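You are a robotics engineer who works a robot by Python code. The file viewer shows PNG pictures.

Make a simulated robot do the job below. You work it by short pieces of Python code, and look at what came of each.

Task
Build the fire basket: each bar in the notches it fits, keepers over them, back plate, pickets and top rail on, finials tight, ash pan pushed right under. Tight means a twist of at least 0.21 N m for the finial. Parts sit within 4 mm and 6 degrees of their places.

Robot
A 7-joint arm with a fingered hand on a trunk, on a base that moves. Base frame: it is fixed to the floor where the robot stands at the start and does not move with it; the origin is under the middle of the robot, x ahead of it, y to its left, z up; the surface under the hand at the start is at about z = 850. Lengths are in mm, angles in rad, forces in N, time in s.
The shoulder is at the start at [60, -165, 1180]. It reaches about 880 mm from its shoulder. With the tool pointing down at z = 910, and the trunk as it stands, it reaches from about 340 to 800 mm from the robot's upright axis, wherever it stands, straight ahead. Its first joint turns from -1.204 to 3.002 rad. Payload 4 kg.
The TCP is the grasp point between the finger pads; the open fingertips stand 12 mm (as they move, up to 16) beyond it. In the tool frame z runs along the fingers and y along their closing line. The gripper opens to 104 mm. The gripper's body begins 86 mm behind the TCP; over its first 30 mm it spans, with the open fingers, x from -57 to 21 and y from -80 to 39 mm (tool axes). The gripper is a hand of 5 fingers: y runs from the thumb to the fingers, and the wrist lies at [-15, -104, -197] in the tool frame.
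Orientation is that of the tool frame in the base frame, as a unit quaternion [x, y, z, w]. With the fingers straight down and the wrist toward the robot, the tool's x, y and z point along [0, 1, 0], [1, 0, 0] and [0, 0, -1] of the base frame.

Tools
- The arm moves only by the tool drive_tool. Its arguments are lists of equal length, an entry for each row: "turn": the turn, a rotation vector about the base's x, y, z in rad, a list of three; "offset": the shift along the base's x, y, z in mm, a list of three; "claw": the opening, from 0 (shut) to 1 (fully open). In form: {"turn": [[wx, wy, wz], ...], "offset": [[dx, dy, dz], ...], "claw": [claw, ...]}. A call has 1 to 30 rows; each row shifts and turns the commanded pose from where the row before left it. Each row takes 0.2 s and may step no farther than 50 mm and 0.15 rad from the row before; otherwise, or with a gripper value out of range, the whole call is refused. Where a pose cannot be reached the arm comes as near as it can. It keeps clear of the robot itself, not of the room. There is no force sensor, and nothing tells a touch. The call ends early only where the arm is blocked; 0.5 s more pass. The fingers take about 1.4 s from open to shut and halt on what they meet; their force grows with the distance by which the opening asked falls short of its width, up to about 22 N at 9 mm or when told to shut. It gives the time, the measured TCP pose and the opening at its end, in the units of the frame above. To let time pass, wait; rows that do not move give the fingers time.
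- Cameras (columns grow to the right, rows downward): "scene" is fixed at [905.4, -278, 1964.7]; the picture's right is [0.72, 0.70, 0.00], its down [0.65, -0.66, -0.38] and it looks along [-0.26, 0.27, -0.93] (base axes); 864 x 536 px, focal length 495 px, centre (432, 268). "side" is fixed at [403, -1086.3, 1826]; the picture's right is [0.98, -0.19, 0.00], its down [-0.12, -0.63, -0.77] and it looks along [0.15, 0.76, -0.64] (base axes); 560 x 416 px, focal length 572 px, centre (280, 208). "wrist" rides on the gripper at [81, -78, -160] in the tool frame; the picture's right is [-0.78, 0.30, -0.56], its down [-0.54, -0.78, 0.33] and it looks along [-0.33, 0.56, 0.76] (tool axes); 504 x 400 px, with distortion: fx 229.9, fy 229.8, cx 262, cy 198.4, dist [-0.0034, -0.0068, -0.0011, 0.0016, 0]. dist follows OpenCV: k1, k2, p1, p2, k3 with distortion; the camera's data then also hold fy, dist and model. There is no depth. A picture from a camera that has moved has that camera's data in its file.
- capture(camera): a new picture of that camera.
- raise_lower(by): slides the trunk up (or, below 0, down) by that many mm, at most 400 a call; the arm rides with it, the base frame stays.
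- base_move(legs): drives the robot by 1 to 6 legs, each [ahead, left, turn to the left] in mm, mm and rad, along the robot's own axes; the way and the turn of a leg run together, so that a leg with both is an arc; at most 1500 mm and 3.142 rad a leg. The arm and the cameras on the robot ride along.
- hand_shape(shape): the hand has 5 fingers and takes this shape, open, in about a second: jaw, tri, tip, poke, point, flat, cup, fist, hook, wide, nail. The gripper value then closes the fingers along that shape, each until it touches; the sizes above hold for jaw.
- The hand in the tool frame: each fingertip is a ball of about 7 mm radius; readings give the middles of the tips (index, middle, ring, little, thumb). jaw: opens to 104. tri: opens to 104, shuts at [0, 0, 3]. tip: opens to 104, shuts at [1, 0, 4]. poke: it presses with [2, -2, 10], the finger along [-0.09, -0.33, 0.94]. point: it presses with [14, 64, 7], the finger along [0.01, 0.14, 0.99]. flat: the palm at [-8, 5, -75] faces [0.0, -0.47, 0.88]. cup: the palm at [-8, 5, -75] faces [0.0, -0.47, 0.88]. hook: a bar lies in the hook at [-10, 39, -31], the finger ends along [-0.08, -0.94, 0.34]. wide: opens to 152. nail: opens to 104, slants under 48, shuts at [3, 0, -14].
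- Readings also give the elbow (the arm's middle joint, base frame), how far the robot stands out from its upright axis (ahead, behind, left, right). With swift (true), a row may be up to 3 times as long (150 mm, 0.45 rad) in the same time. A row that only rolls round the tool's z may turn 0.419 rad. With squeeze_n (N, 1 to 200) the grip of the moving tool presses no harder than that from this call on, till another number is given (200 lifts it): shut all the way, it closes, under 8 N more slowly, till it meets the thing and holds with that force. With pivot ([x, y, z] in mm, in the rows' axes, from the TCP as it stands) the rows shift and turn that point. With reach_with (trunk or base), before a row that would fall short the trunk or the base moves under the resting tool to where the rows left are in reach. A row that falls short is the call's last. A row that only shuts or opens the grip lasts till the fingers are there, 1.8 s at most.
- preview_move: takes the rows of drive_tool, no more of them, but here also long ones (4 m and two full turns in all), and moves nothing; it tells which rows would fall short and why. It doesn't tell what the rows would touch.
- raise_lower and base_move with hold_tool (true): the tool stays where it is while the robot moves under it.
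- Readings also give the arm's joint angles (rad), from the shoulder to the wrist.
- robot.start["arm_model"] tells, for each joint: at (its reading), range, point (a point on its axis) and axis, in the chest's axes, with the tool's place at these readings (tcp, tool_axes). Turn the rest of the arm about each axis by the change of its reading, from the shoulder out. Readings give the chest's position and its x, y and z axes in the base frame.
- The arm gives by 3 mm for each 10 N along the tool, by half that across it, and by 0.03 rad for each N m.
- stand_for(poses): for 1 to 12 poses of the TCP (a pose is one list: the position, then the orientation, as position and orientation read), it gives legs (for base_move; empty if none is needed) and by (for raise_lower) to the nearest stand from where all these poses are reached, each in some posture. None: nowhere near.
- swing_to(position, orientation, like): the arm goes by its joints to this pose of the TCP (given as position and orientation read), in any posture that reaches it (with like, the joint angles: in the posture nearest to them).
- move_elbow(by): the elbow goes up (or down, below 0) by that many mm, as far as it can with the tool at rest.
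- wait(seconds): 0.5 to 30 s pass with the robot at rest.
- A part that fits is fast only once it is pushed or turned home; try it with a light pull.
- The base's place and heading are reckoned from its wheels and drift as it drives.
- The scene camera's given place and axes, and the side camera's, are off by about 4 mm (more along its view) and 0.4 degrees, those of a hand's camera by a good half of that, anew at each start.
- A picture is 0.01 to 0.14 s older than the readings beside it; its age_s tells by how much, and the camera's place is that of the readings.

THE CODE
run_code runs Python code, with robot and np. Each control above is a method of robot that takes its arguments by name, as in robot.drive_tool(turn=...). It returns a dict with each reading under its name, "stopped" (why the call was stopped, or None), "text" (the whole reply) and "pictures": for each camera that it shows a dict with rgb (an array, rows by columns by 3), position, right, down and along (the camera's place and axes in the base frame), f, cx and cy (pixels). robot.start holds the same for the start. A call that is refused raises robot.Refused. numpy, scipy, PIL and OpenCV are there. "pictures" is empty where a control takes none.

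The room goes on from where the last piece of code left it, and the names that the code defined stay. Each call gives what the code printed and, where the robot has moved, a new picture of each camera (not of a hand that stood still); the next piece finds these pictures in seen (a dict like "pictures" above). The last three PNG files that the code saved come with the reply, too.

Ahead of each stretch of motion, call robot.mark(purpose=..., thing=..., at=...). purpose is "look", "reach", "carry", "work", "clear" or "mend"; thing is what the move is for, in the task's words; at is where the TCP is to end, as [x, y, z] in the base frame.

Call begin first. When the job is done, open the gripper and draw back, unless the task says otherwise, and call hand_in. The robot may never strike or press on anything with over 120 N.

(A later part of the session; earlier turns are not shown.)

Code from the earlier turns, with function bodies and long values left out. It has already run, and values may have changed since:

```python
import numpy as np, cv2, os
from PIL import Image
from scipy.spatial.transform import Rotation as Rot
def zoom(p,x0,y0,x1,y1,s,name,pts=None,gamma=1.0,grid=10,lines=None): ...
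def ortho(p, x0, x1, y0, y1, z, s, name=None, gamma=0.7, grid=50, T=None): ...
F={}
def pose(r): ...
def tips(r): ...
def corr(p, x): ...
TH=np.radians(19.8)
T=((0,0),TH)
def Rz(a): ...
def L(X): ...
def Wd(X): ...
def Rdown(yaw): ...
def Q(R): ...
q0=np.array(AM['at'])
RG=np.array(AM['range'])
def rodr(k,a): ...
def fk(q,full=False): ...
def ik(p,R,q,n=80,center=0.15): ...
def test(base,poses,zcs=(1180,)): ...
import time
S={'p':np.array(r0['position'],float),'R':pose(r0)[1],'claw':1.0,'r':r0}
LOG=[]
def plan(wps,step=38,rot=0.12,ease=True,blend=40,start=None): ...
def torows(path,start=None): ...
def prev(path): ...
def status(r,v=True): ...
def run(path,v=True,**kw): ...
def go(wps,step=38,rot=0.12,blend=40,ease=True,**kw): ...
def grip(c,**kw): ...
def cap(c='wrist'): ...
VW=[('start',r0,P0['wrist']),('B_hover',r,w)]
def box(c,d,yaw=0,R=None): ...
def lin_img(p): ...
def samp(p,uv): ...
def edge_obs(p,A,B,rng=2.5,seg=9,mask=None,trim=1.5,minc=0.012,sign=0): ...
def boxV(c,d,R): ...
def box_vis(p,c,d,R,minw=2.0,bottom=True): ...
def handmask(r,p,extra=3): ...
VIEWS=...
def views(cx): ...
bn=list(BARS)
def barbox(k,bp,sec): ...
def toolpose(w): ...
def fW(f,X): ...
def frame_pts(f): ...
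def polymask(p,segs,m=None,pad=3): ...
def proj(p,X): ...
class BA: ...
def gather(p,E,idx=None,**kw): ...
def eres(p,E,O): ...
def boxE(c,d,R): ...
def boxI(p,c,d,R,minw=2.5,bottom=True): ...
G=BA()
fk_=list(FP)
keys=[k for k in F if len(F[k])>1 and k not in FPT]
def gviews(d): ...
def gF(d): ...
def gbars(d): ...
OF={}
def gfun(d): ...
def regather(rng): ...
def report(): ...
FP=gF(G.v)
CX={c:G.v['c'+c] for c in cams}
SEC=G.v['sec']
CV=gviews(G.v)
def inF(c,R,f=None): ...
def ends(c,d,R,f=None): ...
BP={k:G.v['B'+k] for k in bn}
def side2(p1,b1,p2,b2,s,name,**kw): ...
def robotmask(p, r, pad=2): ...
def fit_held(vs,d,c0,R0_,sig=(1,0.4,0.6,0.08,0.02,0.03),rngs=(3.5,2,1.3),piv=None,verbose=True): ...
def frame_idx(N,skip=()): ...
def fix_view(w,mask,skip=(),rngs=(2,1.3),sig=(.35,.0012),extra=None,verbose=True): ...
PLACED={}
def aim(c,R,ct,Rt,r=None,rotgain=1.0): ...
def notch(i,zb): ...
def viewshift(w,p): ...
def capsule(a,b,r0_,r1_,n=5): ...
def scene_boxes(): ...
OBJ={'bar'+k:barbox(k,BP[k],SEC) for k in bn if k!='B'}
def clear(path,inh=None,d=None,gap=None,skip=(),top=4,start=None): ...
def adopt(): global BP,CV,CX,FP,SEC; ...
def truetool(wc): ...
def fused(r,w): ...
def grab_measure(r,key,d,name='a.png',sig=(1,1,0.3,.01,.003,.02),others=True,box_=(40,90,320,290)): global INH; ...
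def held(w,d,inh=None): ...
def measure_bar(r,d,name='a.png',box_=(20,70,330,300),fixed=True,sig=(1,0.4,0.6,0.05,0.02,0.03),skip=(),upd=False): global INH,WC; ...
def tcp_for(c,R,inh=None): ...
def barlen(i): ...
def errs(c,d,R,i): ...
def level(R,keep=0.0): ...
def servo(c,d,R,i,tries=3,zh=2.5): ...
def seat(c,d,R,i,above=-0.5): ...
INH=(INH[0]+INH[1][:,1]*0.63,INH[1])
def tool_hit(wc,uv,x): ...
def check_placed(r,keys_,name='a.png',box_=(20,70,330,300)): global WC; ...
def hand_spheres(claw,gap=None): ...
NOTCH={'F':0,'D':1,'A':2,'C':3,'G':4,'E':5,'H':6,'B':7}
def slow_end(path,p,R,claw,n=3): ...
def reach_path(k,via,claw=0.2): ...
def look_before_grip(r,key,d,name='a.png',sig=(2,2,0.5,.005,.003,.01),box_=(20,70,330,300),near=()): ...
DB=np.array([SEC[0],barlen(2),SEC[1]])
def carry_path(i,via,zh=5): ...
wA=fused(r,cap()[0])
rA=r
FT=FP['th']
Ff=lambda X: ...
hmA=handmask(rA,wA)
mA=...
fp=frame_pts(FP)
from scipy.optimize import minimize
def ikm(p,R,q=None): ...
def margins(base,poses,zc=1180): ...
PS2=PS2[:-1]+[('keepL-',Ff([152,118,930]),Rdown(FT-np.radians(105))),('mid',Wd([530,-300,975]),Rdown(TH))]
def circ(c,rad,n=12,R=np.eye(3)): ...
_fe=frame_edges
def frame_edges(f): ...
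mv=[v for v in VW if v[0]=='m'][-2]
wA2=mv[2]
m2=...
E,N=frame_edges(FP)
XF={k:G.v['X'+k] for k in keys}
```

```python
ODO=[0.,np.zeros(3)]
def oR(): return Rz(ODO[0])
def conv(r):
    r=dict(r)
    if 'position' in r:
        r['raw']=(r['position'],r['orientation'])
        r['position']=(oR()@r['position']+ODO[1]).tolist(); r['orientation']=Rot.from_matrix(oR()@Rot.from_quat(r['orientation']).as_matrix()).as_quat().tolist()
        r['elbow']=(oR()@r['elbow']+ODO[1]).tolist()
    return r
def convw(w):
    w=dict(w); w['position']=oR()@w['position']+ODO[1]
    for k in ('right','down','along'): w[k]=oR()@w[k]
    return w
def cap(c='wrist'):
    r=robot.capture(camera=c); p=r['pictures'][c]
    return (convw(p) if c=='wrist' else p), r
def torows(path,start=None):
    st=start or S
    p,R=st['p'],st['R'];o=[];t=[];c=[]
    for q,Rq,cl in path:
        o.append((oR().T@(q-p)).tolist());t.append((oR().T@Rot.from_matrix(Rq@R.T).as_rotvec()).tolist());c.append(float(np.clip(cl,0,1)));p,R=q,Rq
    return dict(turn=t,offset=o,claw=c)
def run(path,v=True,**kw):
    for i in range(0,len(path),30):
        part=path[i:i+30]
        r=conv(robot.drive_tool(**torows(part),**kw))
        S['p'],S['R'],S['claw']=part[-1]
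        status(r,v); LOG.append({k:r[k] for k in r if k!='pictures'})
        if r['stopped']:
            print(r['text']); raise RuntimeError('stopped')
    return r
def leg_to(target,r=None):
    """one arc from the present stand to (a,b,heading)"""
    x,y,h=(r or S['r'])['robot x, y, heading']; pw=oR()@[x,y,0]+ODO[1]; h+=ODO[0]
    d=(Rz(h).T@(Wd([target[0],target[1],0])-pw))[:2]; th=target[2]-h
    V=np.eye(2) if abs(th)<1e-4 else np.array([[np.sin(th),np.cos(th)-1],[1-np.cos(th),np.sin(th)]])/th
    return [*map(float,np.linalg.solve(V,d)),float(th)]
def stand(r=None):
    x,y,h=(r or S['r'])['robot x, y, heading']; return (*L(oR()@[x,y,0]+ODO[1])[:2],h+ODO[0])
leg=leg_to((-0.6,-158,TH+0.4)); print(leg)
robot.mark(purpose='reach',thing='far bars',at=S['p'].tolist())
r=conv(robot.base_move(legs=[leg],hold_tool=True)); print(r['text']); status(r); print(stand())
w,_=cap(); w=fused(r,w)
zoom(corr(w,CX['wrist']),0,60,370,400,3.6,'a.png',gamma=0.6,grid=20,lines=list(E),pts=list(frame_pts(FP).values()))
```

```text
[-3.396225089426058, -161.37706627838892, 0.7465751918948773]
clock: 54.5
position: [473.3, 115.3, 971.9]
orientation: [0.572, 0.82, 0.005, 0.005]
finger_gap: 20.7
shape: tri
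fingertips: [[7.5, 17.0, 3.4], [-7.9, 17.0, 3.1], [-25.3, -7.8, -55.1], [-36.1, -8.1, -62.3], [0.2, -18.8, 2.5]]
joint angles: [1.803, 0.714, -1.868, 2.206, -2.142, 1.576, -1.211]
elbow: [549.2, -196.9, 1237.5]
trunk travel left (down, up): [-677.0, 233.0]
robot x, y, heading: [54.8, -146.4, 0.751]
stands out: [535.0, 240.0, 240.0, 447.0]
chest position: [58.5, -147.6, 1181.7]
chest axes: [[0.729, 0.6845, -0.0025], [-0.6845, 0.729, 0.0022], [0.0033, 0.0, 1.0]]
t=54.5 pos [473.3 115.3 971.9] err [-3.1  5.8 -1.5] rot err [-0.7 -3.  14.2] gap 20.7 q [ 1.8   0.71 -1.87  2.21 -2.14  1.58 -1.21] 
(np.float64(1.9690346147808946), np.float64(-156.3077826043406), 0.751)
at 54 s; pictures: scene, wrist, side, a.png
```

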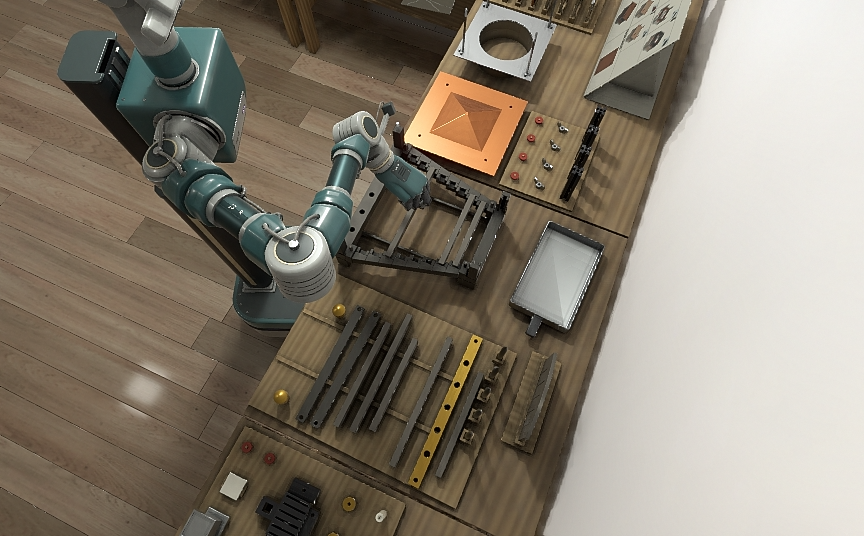

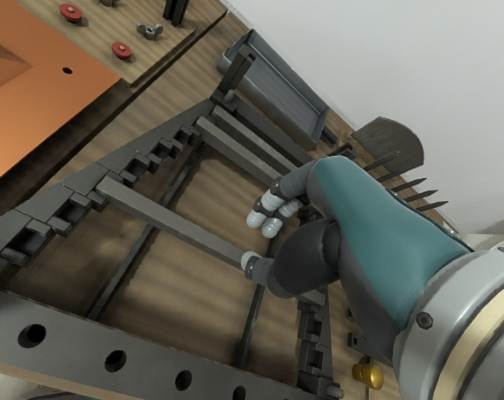

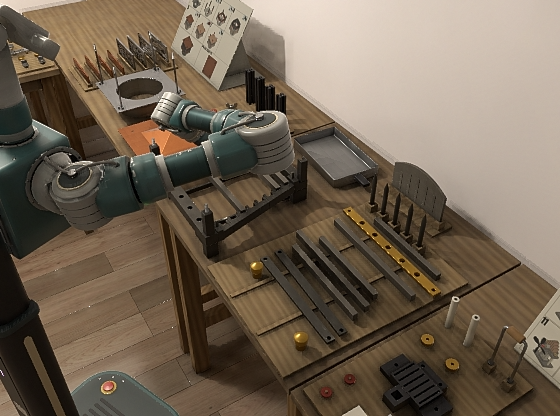

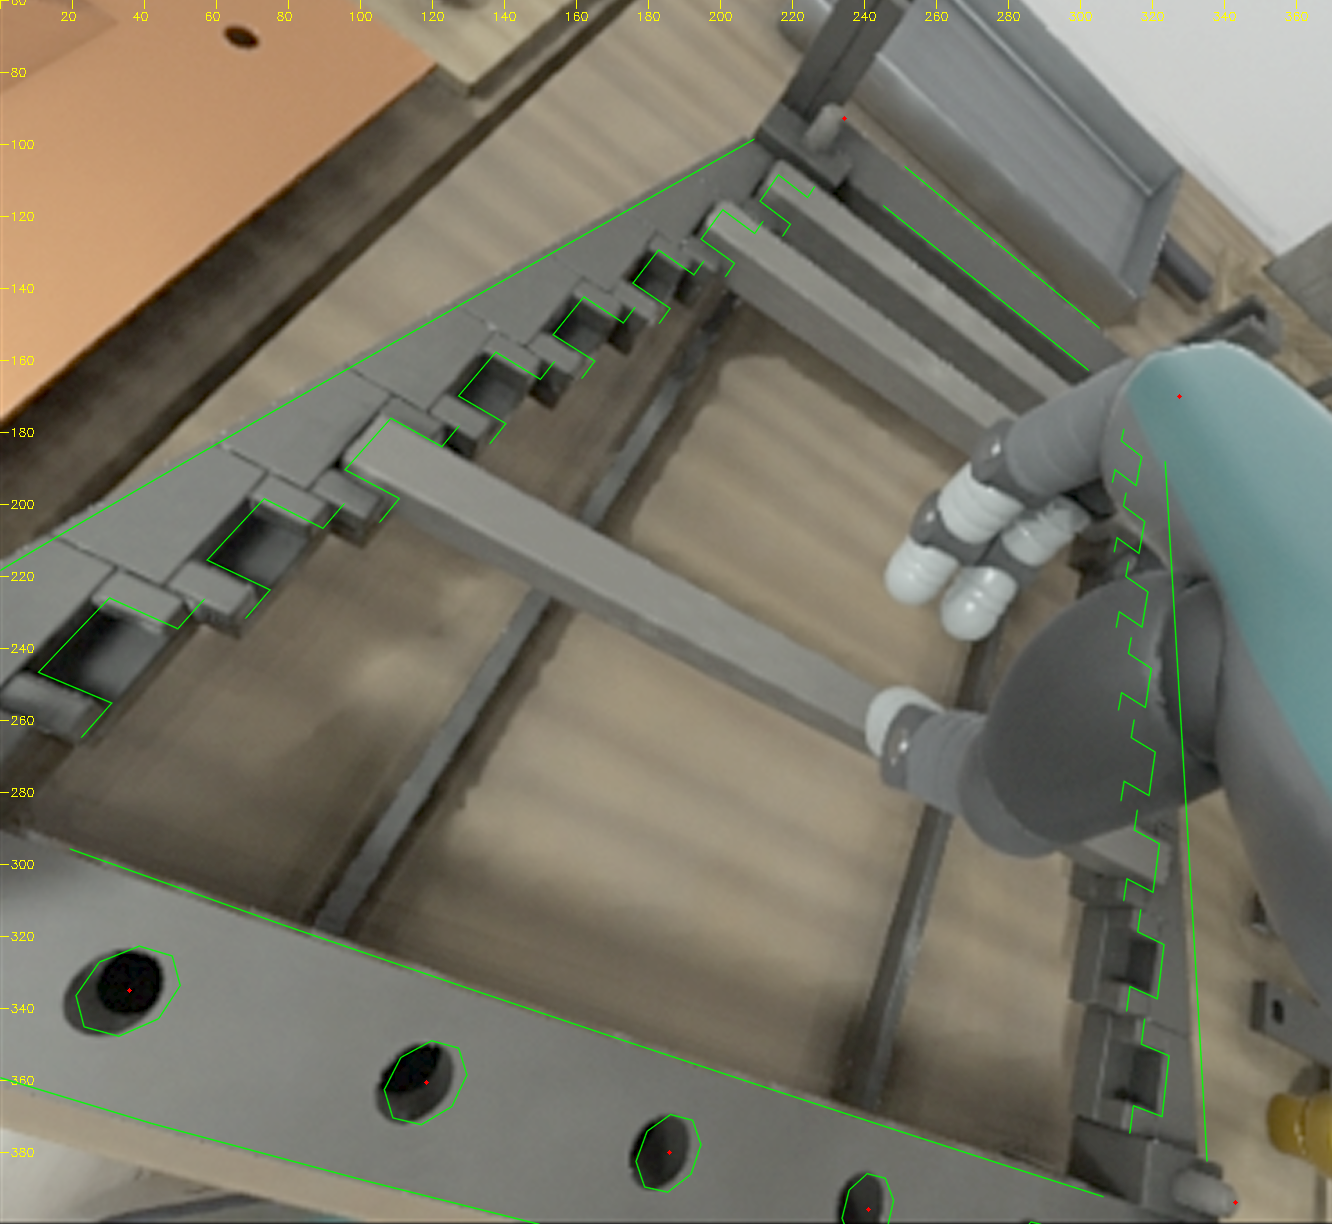

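```python
def placed_mask(wc,m,pad=2):
    for b_ in PLACED.values(): m=polymask(wc,boxV(*b_),m,pad)
    return m
def odo_update(w,wc,gain=1.0,yaw=True):
    """w: fused raw view, wc: the same view after fitting"""
    p0,R0_=toolpose(w); p1,R1=truetool(wc)
    dth=Rot.from_matrix(R1@R0_.T).as_rotvec()[2]*gain*yaw; dp=(p1-p0)*gain; dp[2]=0
    Rd=Rz(dth); t=p0+dp-Rd@p0
    ODO[0]+=dth; ODO[1]=Rd@ODO[1]+t
    S['p']=Rd@S['p']+t; S['R']=Rd@S['R']
    rr=dict(S['r']); rr['position']=(Rd@rr['position']+t).tolist(); rr['orientation']=Q(Rd@pose(S['r'])[1]); S['r']=rr
    print('odo step',np.round(p1-p0,2),'%.4f'%dth,'->',round(ODO[0],4),np.round(ODO[1],1))
wc=fix_view(w,placed_mask(corr(w,CX['wrist']),handmask(r,w),5),rngs=(5,3,2,1.3),sig=(4,.01))
S['p'],S['R']=toolpose(w)
odo_update(w,wc)
ZSEAT=FP['zt']-12
for k in PLACED: PLACED[k]=(notch(NOTCH[k],ZSEAT),PLACED[k][1],Rz(FP['th']))
pth,pg=reach_path('E',[(Wd([540,-200,975]),Rdown(TH),0.2)],0.2)
cl=clear(pth,top=6)
robot.mark(purpose='reach',thing='third shortest bar',at=pg.tolist())
r=run(pth)
DB=np.array([SEC[0],barlen(5),SEC[1]])
e=look_before_grip(r,'barE',DB)
if abs(e[0])<2.5 and abs(e[1])<2.2:
    r=grip(0.0); print(r['fingertips']); grab_measure(r,'barE',DB,box_=(20,70,330,300))
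```

```text
view: n 112 rms 0.32 [ 1.48 -0.06  0.29] [-3.1  4.2  2.4]
odo step [ 1.02 -1.82  0.91] -0.0050 -> -0.005 [0.5 0.5 0. ]
clear: hand-barD 1.1@16, hand-barE 3.3@15, hand-table 21.7@16, hand-barF 29.0@16, hand-barC 31.6@16, hand-pA 38.8@0 of 17
t=58.6 pos [ 733.4 -199.9  882.5] err [-1.1  0.6 -0.2] rot err [-3.9 -2.1  4.2] gap 21.4 q [ 1.64  1.65 -1.93  1.81 -2.14  0.79 -2.3 ] 
held: n [40] rms [0.2] shift [-2.38 -0.05 -0.6 ] turn [-1.  -3.1 -1.9] sd [0.17 0.14 0.39] [2.8 3.8 1.5]
thing in tool [-1.07 -1.96  9.1 ] [ 2.4 -2.4 -5.9] [[7.5, 17.0, 3.4], [-7.9, 17.0, 3.1], [-25.3, -7.8, -55.1], [-36.1, -8.1, -62.3], [0.2, -18.8, 2.5]]
t=59.9 pos [ 733.4 -200.3  882.2] err [-1.1  0.2 -0.5] rot err [ 0.   0.  -0.2] gap 6.6 q [ 1.64  1.65 -1.93  1.82 -2.14  0.79 -2.3 ] 
[[10.2, 9.6, 4.1], [-8.5, 9.9, 3.3], [-25.3, -6.9, -61.0], [-35.9, -8.2, -65.6], [-0.6, -13.2, 2.3]]
held: n [39] rms [0.28] shift [-2.5   0.28 -0.24] turn [-1.5 -5.1 -4.3] sd [0.13 0.14 0.27] [2.8 5.  1.5]
in hand [-0.4  -1.94  8.47] [-0.4 -4.7 -5.5]
at 60 s; pictures: scene, wrist, side, a.png
```

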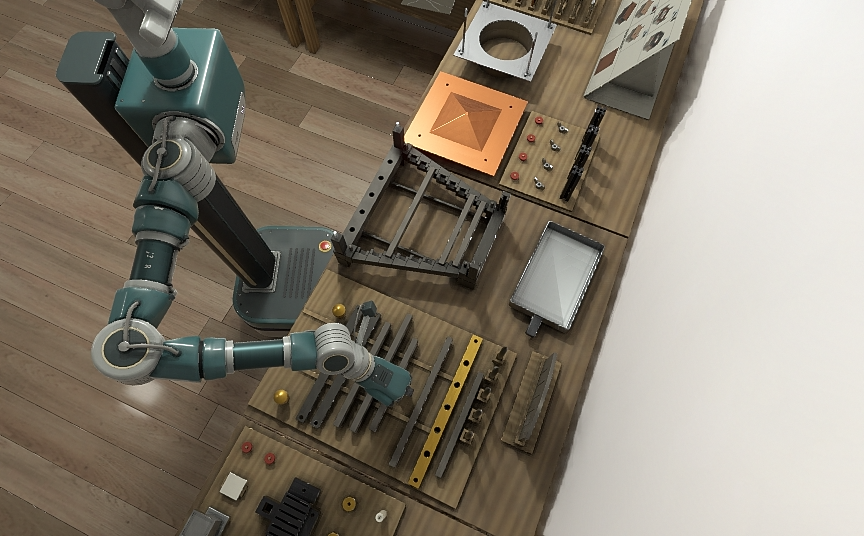

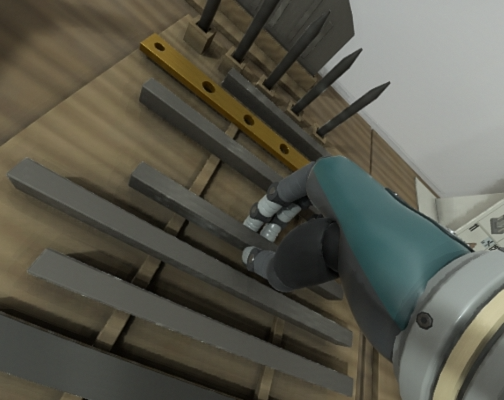

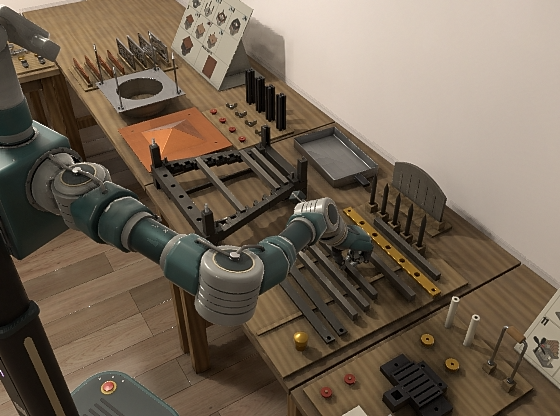

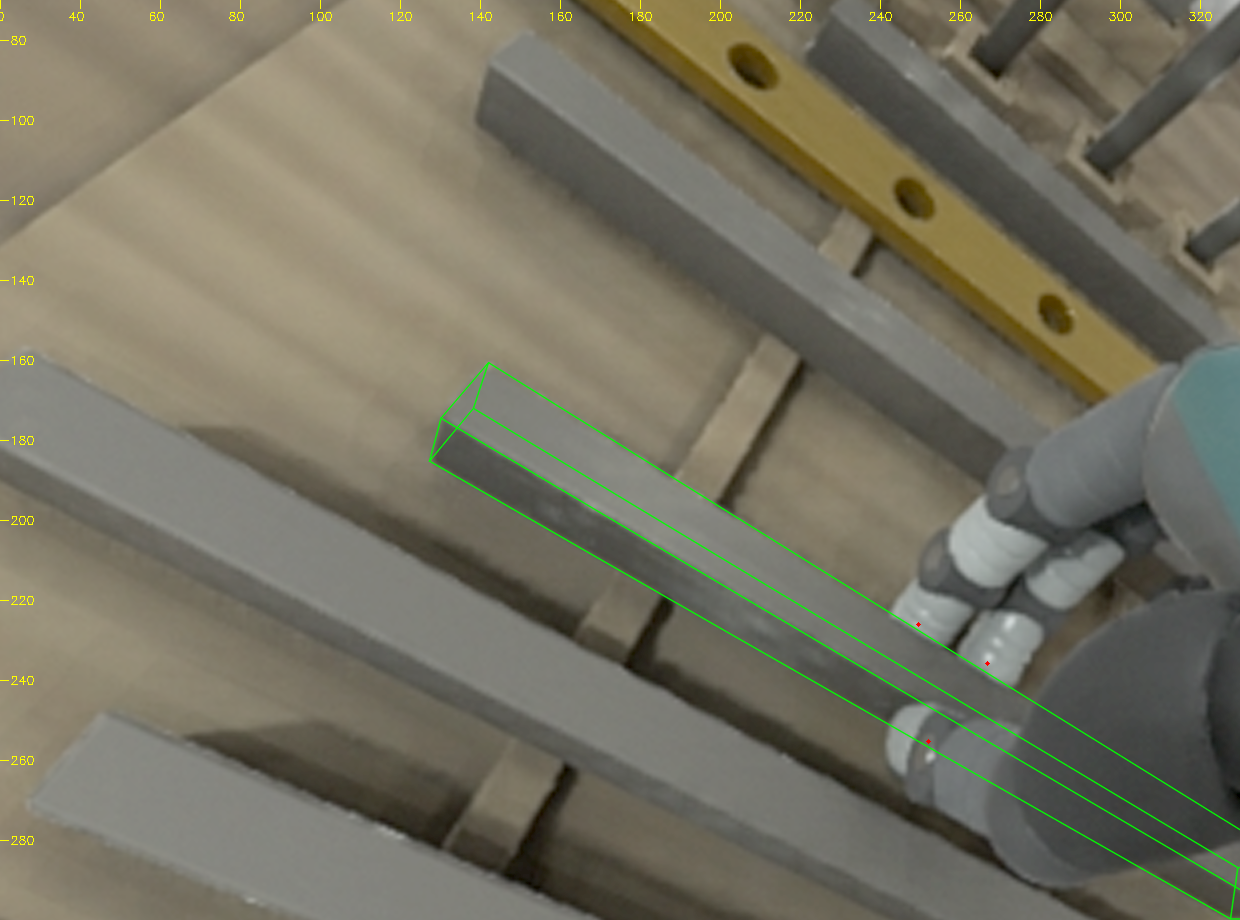

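```python
def odo_turn(dth,about,shift=(0,0,0)):
    Rd=Rz(dth); t=np.array(about)+shift-Rd@np.array(about); t[2]=0
    ODO[0]+=dth; ODO[1]=Rd@ODO[1]+t; S['p']=Rd@S['p']+t; S['R']=Rd@S['R']
    rr=dict(S['r']); rr['position']=(Rd@rr['position']+t).tolist(); rr['orientation']=Q(Rd@pose(S['r'])[1]); S['r']=rr
odo_turn(0.0055,fW(FP,[107,0,0]))
_mb=measure_bar
def measure_bar(r,d,name='a.png',**kw):
    time.sleep(0.6); return _mb(r,d,name,**kw)
def release_between(side=-0.8,claw=0.16):
    p_=S['p'].copy(); R_=S['R']; sh=side*Rz(FP['th'])[:,0]
    return [(p_+[0,0,0.5]+sh*0.5,R_,claw),(p_+[0,0,2.5]+sh,R_,claw),(p_+[0,0,4.5]+sh,R_,claw),(p_+[0,0,13]+sh,R_,claw),(p_+[0,0,32]+sh,R_,claw)]
del OBJ['barE']
pth,pe=carry_path(5,[(S['p']+[0,0,62],None),(Wd([578,-370,975]),True)])
cl=clear(pth,INH,DB,gap=9,top=7)
robot.mark(purpose='carry',thing='third shortest bar',at=(pe-[0,0,13]).tolist())
if cl>4:
    r=run(pth); print(r['fingertips'])
    c,d,Rb=measure_bar(r,DB)
    c,d,Rb,ok=servo(c,DB,Rb,5)
    if ok: c,d,Rb=seat(c,d,Rb,5,above=4.5); print(errs(c,d,Rb,5),S['r']['fingertips'])
```

```text
clear: held-strL 5.7@17, held-strR 5.7@17, hand-pH 8.3@17, hand-barD 10.7@0, held-pH 16.5@17, held-table 20.4@0, held-barD 22.7@0 of 18
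t=63.9 pos [561.  143.9 940.9] err [0.3 0.5 1.2] rot err [-0.8 -0.6  3.2] gap 6.3 q [ 1.63  0.76 -1.77  1.92 -2.24  1.43 -1.5 ] 
[[8.9, 9.1, 4.1], [-8.8, 10.8, 3.8], [-25.0, -5.0, -64.7], [-37.2, -5.9, -70.7], [-0.6, -13.2, 2.3]]
view: n 57 rms 0.20 [ 0.78 -0.67  0.54] [-1.7  1.9  2.9]
held: n [38, 3, 0] rms [0.14, 0.28] shift [ 0.09  0.03 -0.14] turn [17.1  9.2 25.9] sd [0.18 0.16 0.41] [7.  5.5 3.1]
in frame [198.51, 0.1, 932.71] [14.3, 9.2, 24.4] ends [195.8, 107.52, 924.67] [201.03, -107.05, 921.57] chest [59.1, -147.5, 1182.6]
  errs [-1.37  3.86  0.23  4.9 ]
t=64.5 pos [560.6 142.8 935.6] err [ 1.1 -0.1 -0.2] rot err [ 1.9  0.2 -1.2] gap 6.3 q [ 1.62  0.75 -1.78  1.92 -2.25  1.45 -1.46] 
view: n 56 rms 0.22 [ 0.79  0.04 -0.75] [-1.5  1.5  1.6]
held: n [41, 3, 0] rms [0.13, 0.23] shift [ 0.14  0.   -0.28] turn [21.   9.4 27.7] sd [0.17 0.15 0.4 ] [5.9 5.3 2.3]
in frame [197.21, -0.28, 927.49] [11.0, 8.6, -0.4] ends [197.18, 107.14, 919.08] [197.09, -107.5, 916.72] chest [59.1, -147.4, 1182.6]
  errs [ 0.01 -0.08 -0.18  0.05]
t=65.8 pos [559.2 143.8 929.8] err [-0.3  0.6  2.8] rot err [ 0.3 -4.7  0.1] gap 6.4 q [ 1.61  0.74 -1.78  1.92 -2.26  1.44 -1.46] 
view: n 56 rms 0.22 [ 0.82 -0.82  0.55] [-1.9  1.8  2.4]
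held: n [39, 3, 0] rms [0.23, 0.59] shift [-0.01  0.01 -0.24] turn [ 6.  14.  18.9] sd [0.18 0.16 0.42] [6.9 5.7 2.9]
in frame [197.1, 0.31, 920.78] [-11.9, 9.3, -8.9] ends [197.96, 107.51, 909.91] [196.06, -107.12, 912.48] chest [59.1, -147.5, 1182.6]
[ 0.79396301 -1.10603699  0.195      -6.76267078] [[8.9, 9.1, 4.1], [-8.8, 10.8, 3.8], [-25.0, -5.0, -64.7], [-37.2, -5.9, -70.7], [-0.6, -13.2, 2.3]]
at 66 s; pictures: scene, wrist, side, a.png, b.png
```

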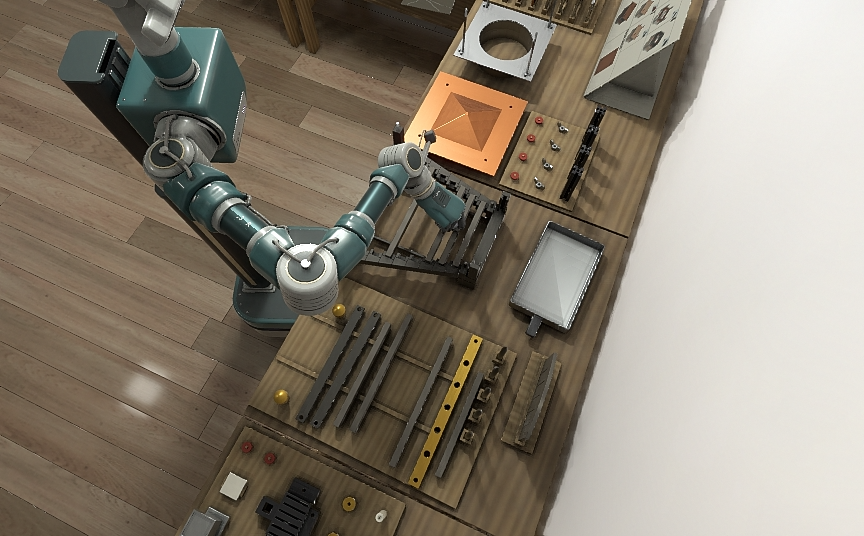

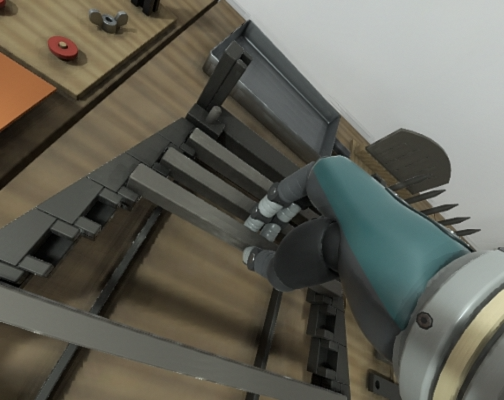

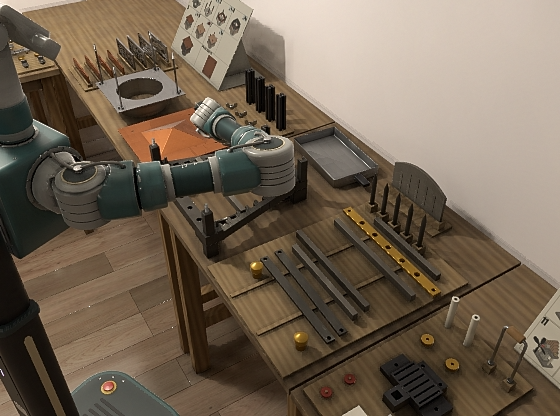

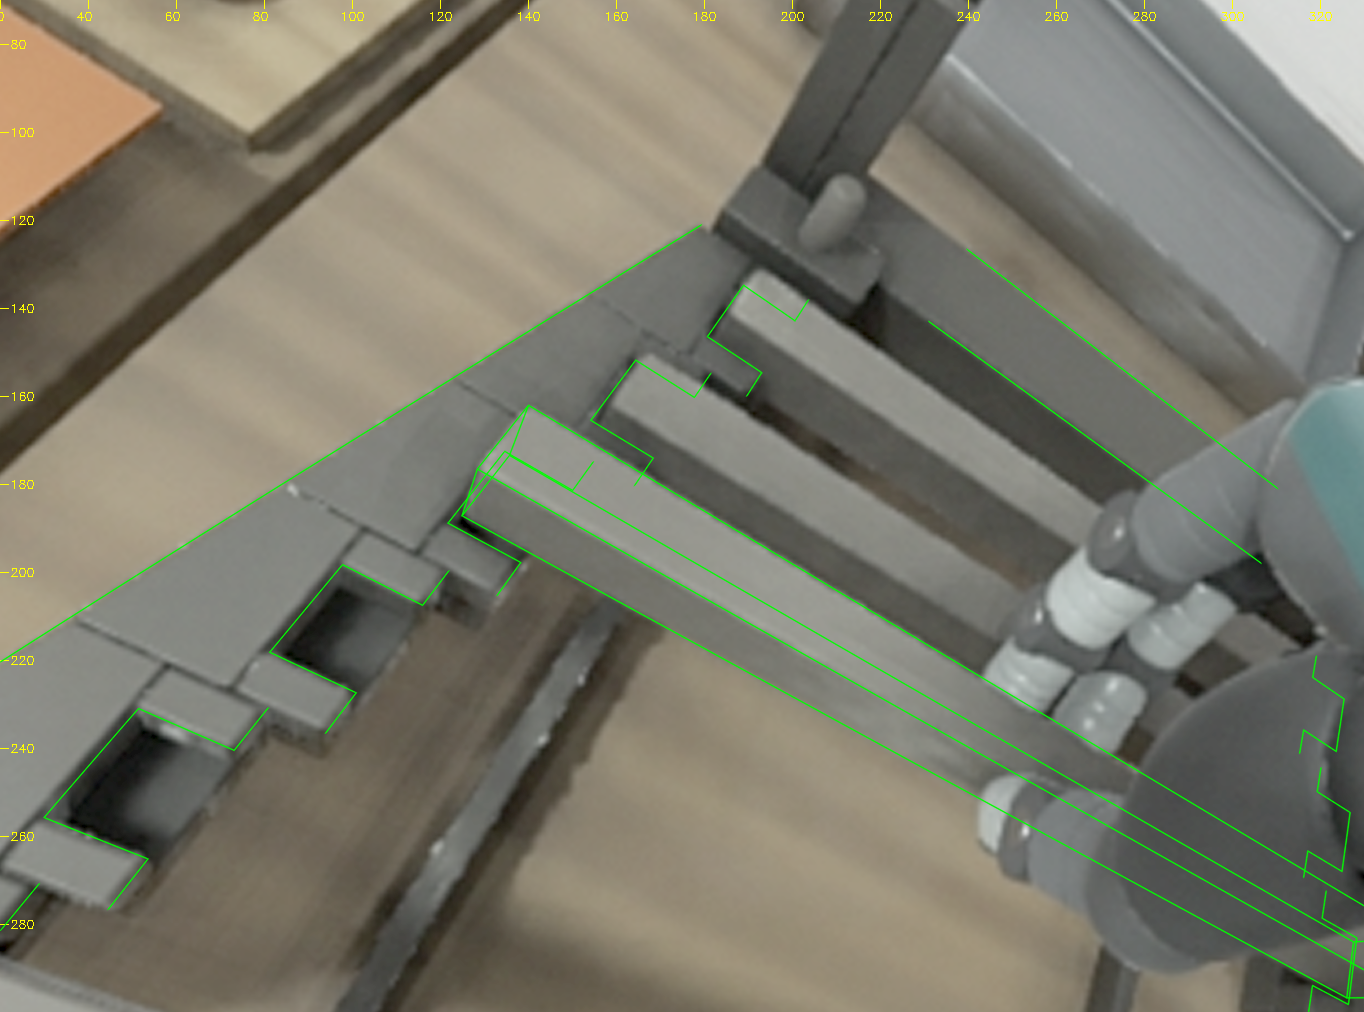

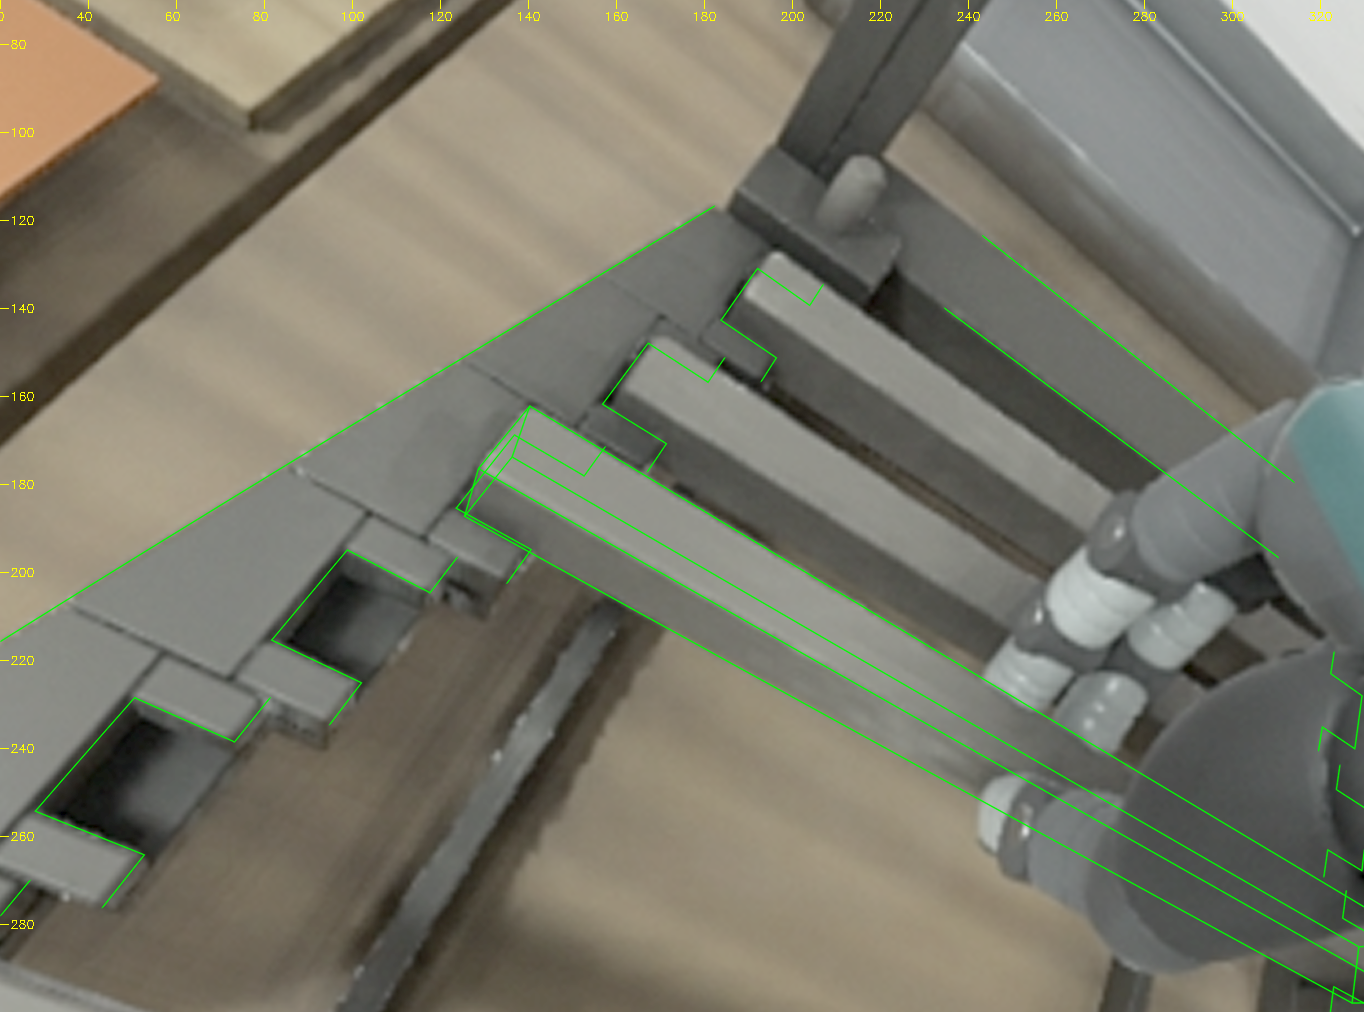

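```python
zoom(WC,290,265,370,345,8,'_a.png',gamma=0.5)
zoom(WC,290,265,370,345,8,'_b.png',gamma=0.5,lines=list(boxE(c,d,Rb))+list(frame_edges(FP)[0]))
Image.fromarray(np.hstack([np.array(Image.open('_a.png')),np.array(Image.open('_b.png'))])).save('a.png')
sc=corr(cap('scene')[0],CX['scene'])
zoom(sc,410,225,470,275,11,'_a.png',gamma=0.6); zoom(sc,410,225,470,275,11,'_b.png',gamma=0.6,lines=list(boxE(c,d,Rb)))
Image.fromarray(np.hstack([np.array(Image.open('_a.png')),np.array(Image.open('_b.png'))])).save('b.png'); os.remove('_a.png'); os.remove('_b.png')
```

```text
at 66 s; pictures: a.png, b.png
```

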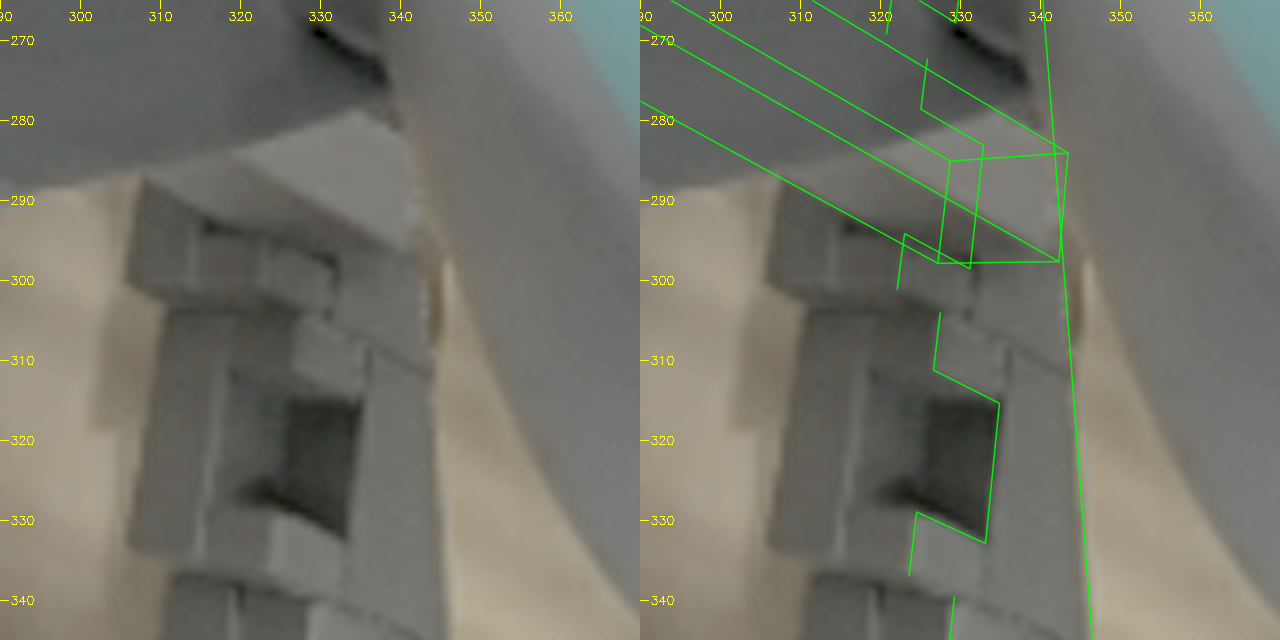

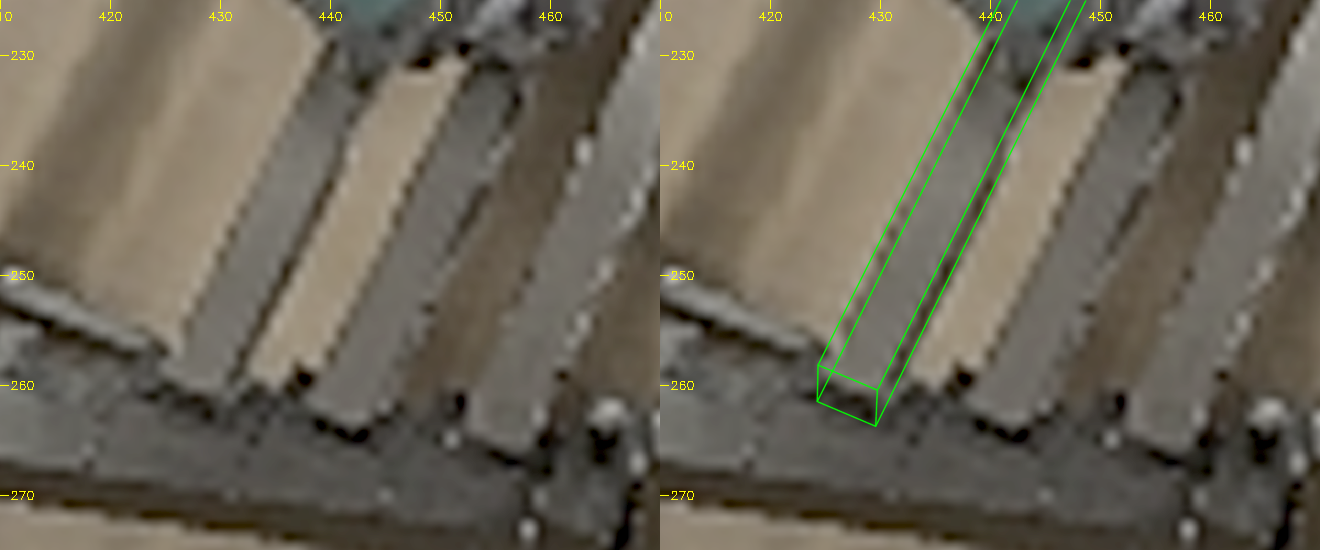

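```python
def handmask(r,p,extra=2):
    m=np.zeros(p['rgb'].shape[:2],np.uint8)
    cv2.fillPoly(m,[np.array([[310,160],[335,152],[504,228],[504,400],[395,400],[392,360],[362,325],[345,298],[339,280],[308,288],[285,295],[268,285],[268,250],[290,225],[303,200]])],1)
    t=proj(p,tips(r))
    for i,b,wd in ((0,[(265,198),(285,183),(315,170)],24),(1,[(290,208),(320,190)],22),(4,[(272,270),(305,255)],28)):
        pl=np.array([t[i]]+b).astype(np.int32); cv2.polylines(m,[pl],False,1,wd)
    return cv2.dilate(m,np.ones((2*extra+1,)*2,np.uint8))>0
def release_between(side=-0.8,claw=0.16):
    p_=S['p'].copy(); R_=S['R']; sh=side*Rz(FP['th'])[:,0]; ez=max(0,pose(S['r'])[0][2]-p_[2])
    return [(p_+[0,0,ez+dz]+sh*k,R_,claw) for dz,k in ((0.3,0.5),(2.3,1),(4,1),(12,1),(30,1))]
robot.mark(purpose='clear',thing='third shortest bar',at=(S['p']+[0,0,33]).tolist())
r=run(release_between())
PLACED['E']=(notch(5,ZSEAT),DB,Rz(FP['th']))
check_placed(r,['E'])
c,d,R=OBJ['barG']; print(L(c))
pth,pg=reach_path('G',[(Wd([600,-230,985]),Rdown(TH),0.18),(Wd([745,-435,985]),None,0.18)],0.18)
cl=clear(pth,top=8)
```

```text
t=67.4 pos [558.7 144.6 961. ] err [-0.   1.7  1.2] rot err [ 0.3 -4.7 -1.5] gap 16.1 q [ 1.66  0.75 -1.75  1.92 -2.2   1.48 -1.49] 
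view: n 54 rms 0.25 [ 0.39 -0.6   0.27] [-1.2  0.7  1.9]
held: n [41, 2, 0] rms [0.08, 0.04] shift [ 0.2   0.22 -0.97] turn [-0.7 -9.9 -0.7] sd [0.3  0.18 0.84] [7.4 6.  2.8]
E [1.974e+02 2.000e-01 9.133e+02] [ -1. -10.  -1.] ends [197.59, 107.53, 903.63] [197.44, -107.12, 903.77]
[ 785.56948622 -453.22567741  874.17354213]
clear: hand-pk5 -17.5@17, hand-pk4 -2.8@17, hand-barG 2.3@17, hand-rail 3.5@18, hand-table 21.4@18, hand-pH 26.4@0, hand-pE 27.0@0, hand-bpostR 39.7@3 of 19
at 67 s; pictures: scene, wrist, side, a.png
```

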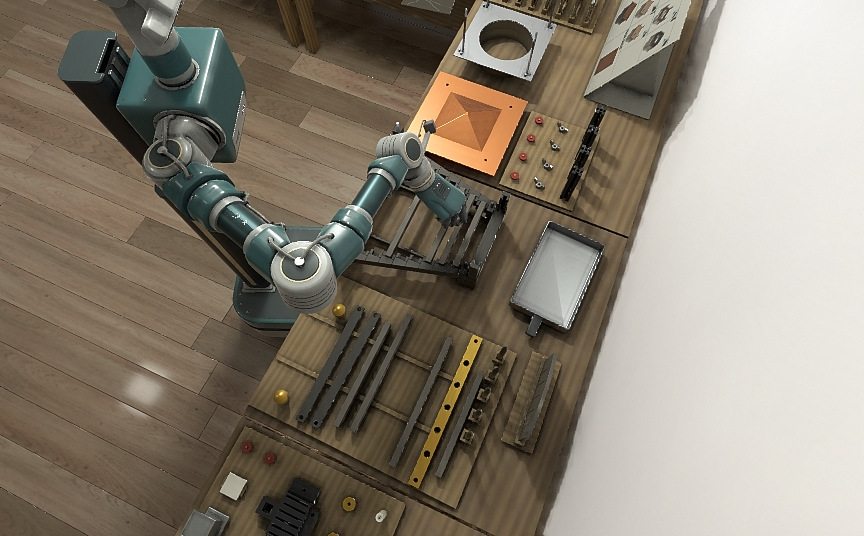

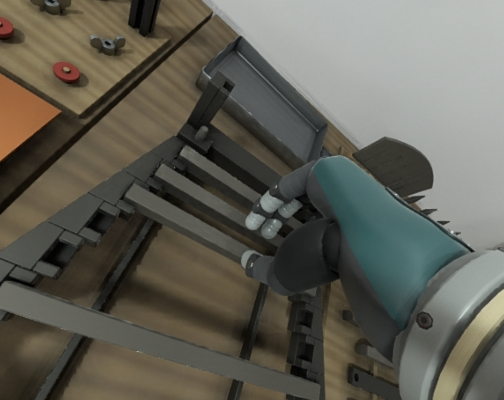

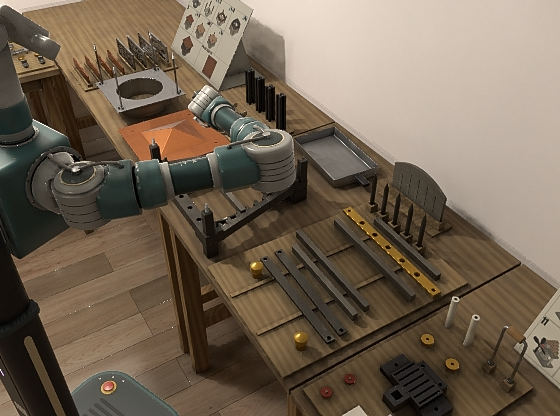

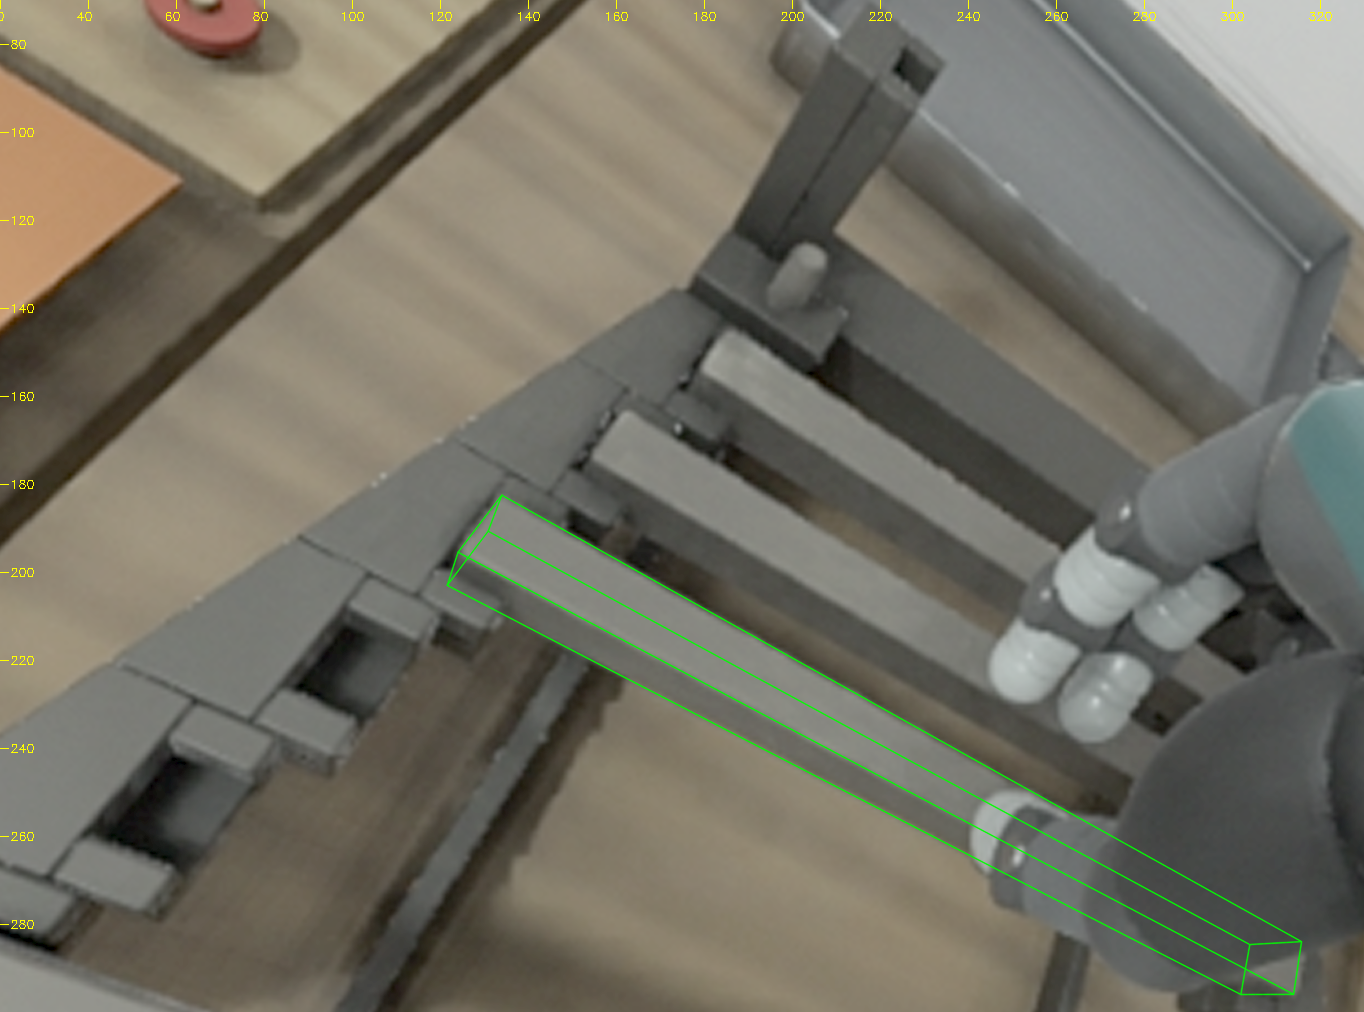

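```python
wE=[v for v in VW if v[0]=='g'][-1]
wEc=corr(wE[2],CX['wrist'])
# fit this view to the bars that still lay there
b=BA(); b.add('n',np.zeros(6),[3]*3+[.006]*3)
EB=np.concatenate([boxE(*OBJ['bar'+k]) for k in 'CDFG']); hm=handmask(wE[1],wE[2])
for rng in (4,2.5,1.3):
    p=corr(wE[2],CX['wrist']+b.v['n']); idx=[bi*12+j for bi,k in enumerate('CDF') for j in boxI(p,*OBJ['bar'+k],bottom=False)]
    O=gather(p,EB,idx,rng=rng,seg=12,mask=hm); b.solve(lambda v:[eres(corr(wE[2],CX['wrist']+v['n']),EB,O)/0.4])
wEc=corr(wE[2],CX['wrist']+b.v['n']); print(np.round(b.v['n'],4),np.std(eres(wEc,EB,O)))
hold=[]
for i in range(5): hold+=list(boxE(Wd([810.5,-287.5-46.15*i,869.5]),[25,25,23],Rz(TH)))
zoom(wEc,170,0,400,170,6,'a.png',gamma=0.6,grid=10)
zoom(wEc,170,0,400,170,6,'b.png',gamma=0.6,grid=10,lines=hold+list(boxE(*OBJ['barG'])))
im1=ortho(CV['scene'],720,850,-620,-260,882,3.8,None,T=T,grid=10); im2=ortho(wEc,720,850,-620,-260,882,3.8,None,T=T,grid=10)
Image.fromarray(np.vstack([im1,im2])).save('c.png')
```

```text
[ 4.7560e-01 -8.9040e-01  1.2101e+00  6.2000e-03  9.0000e-04 -8.0000e-04] 0.3212839045613233
at 67 s; pictures: a.png, b.png, c.png
```

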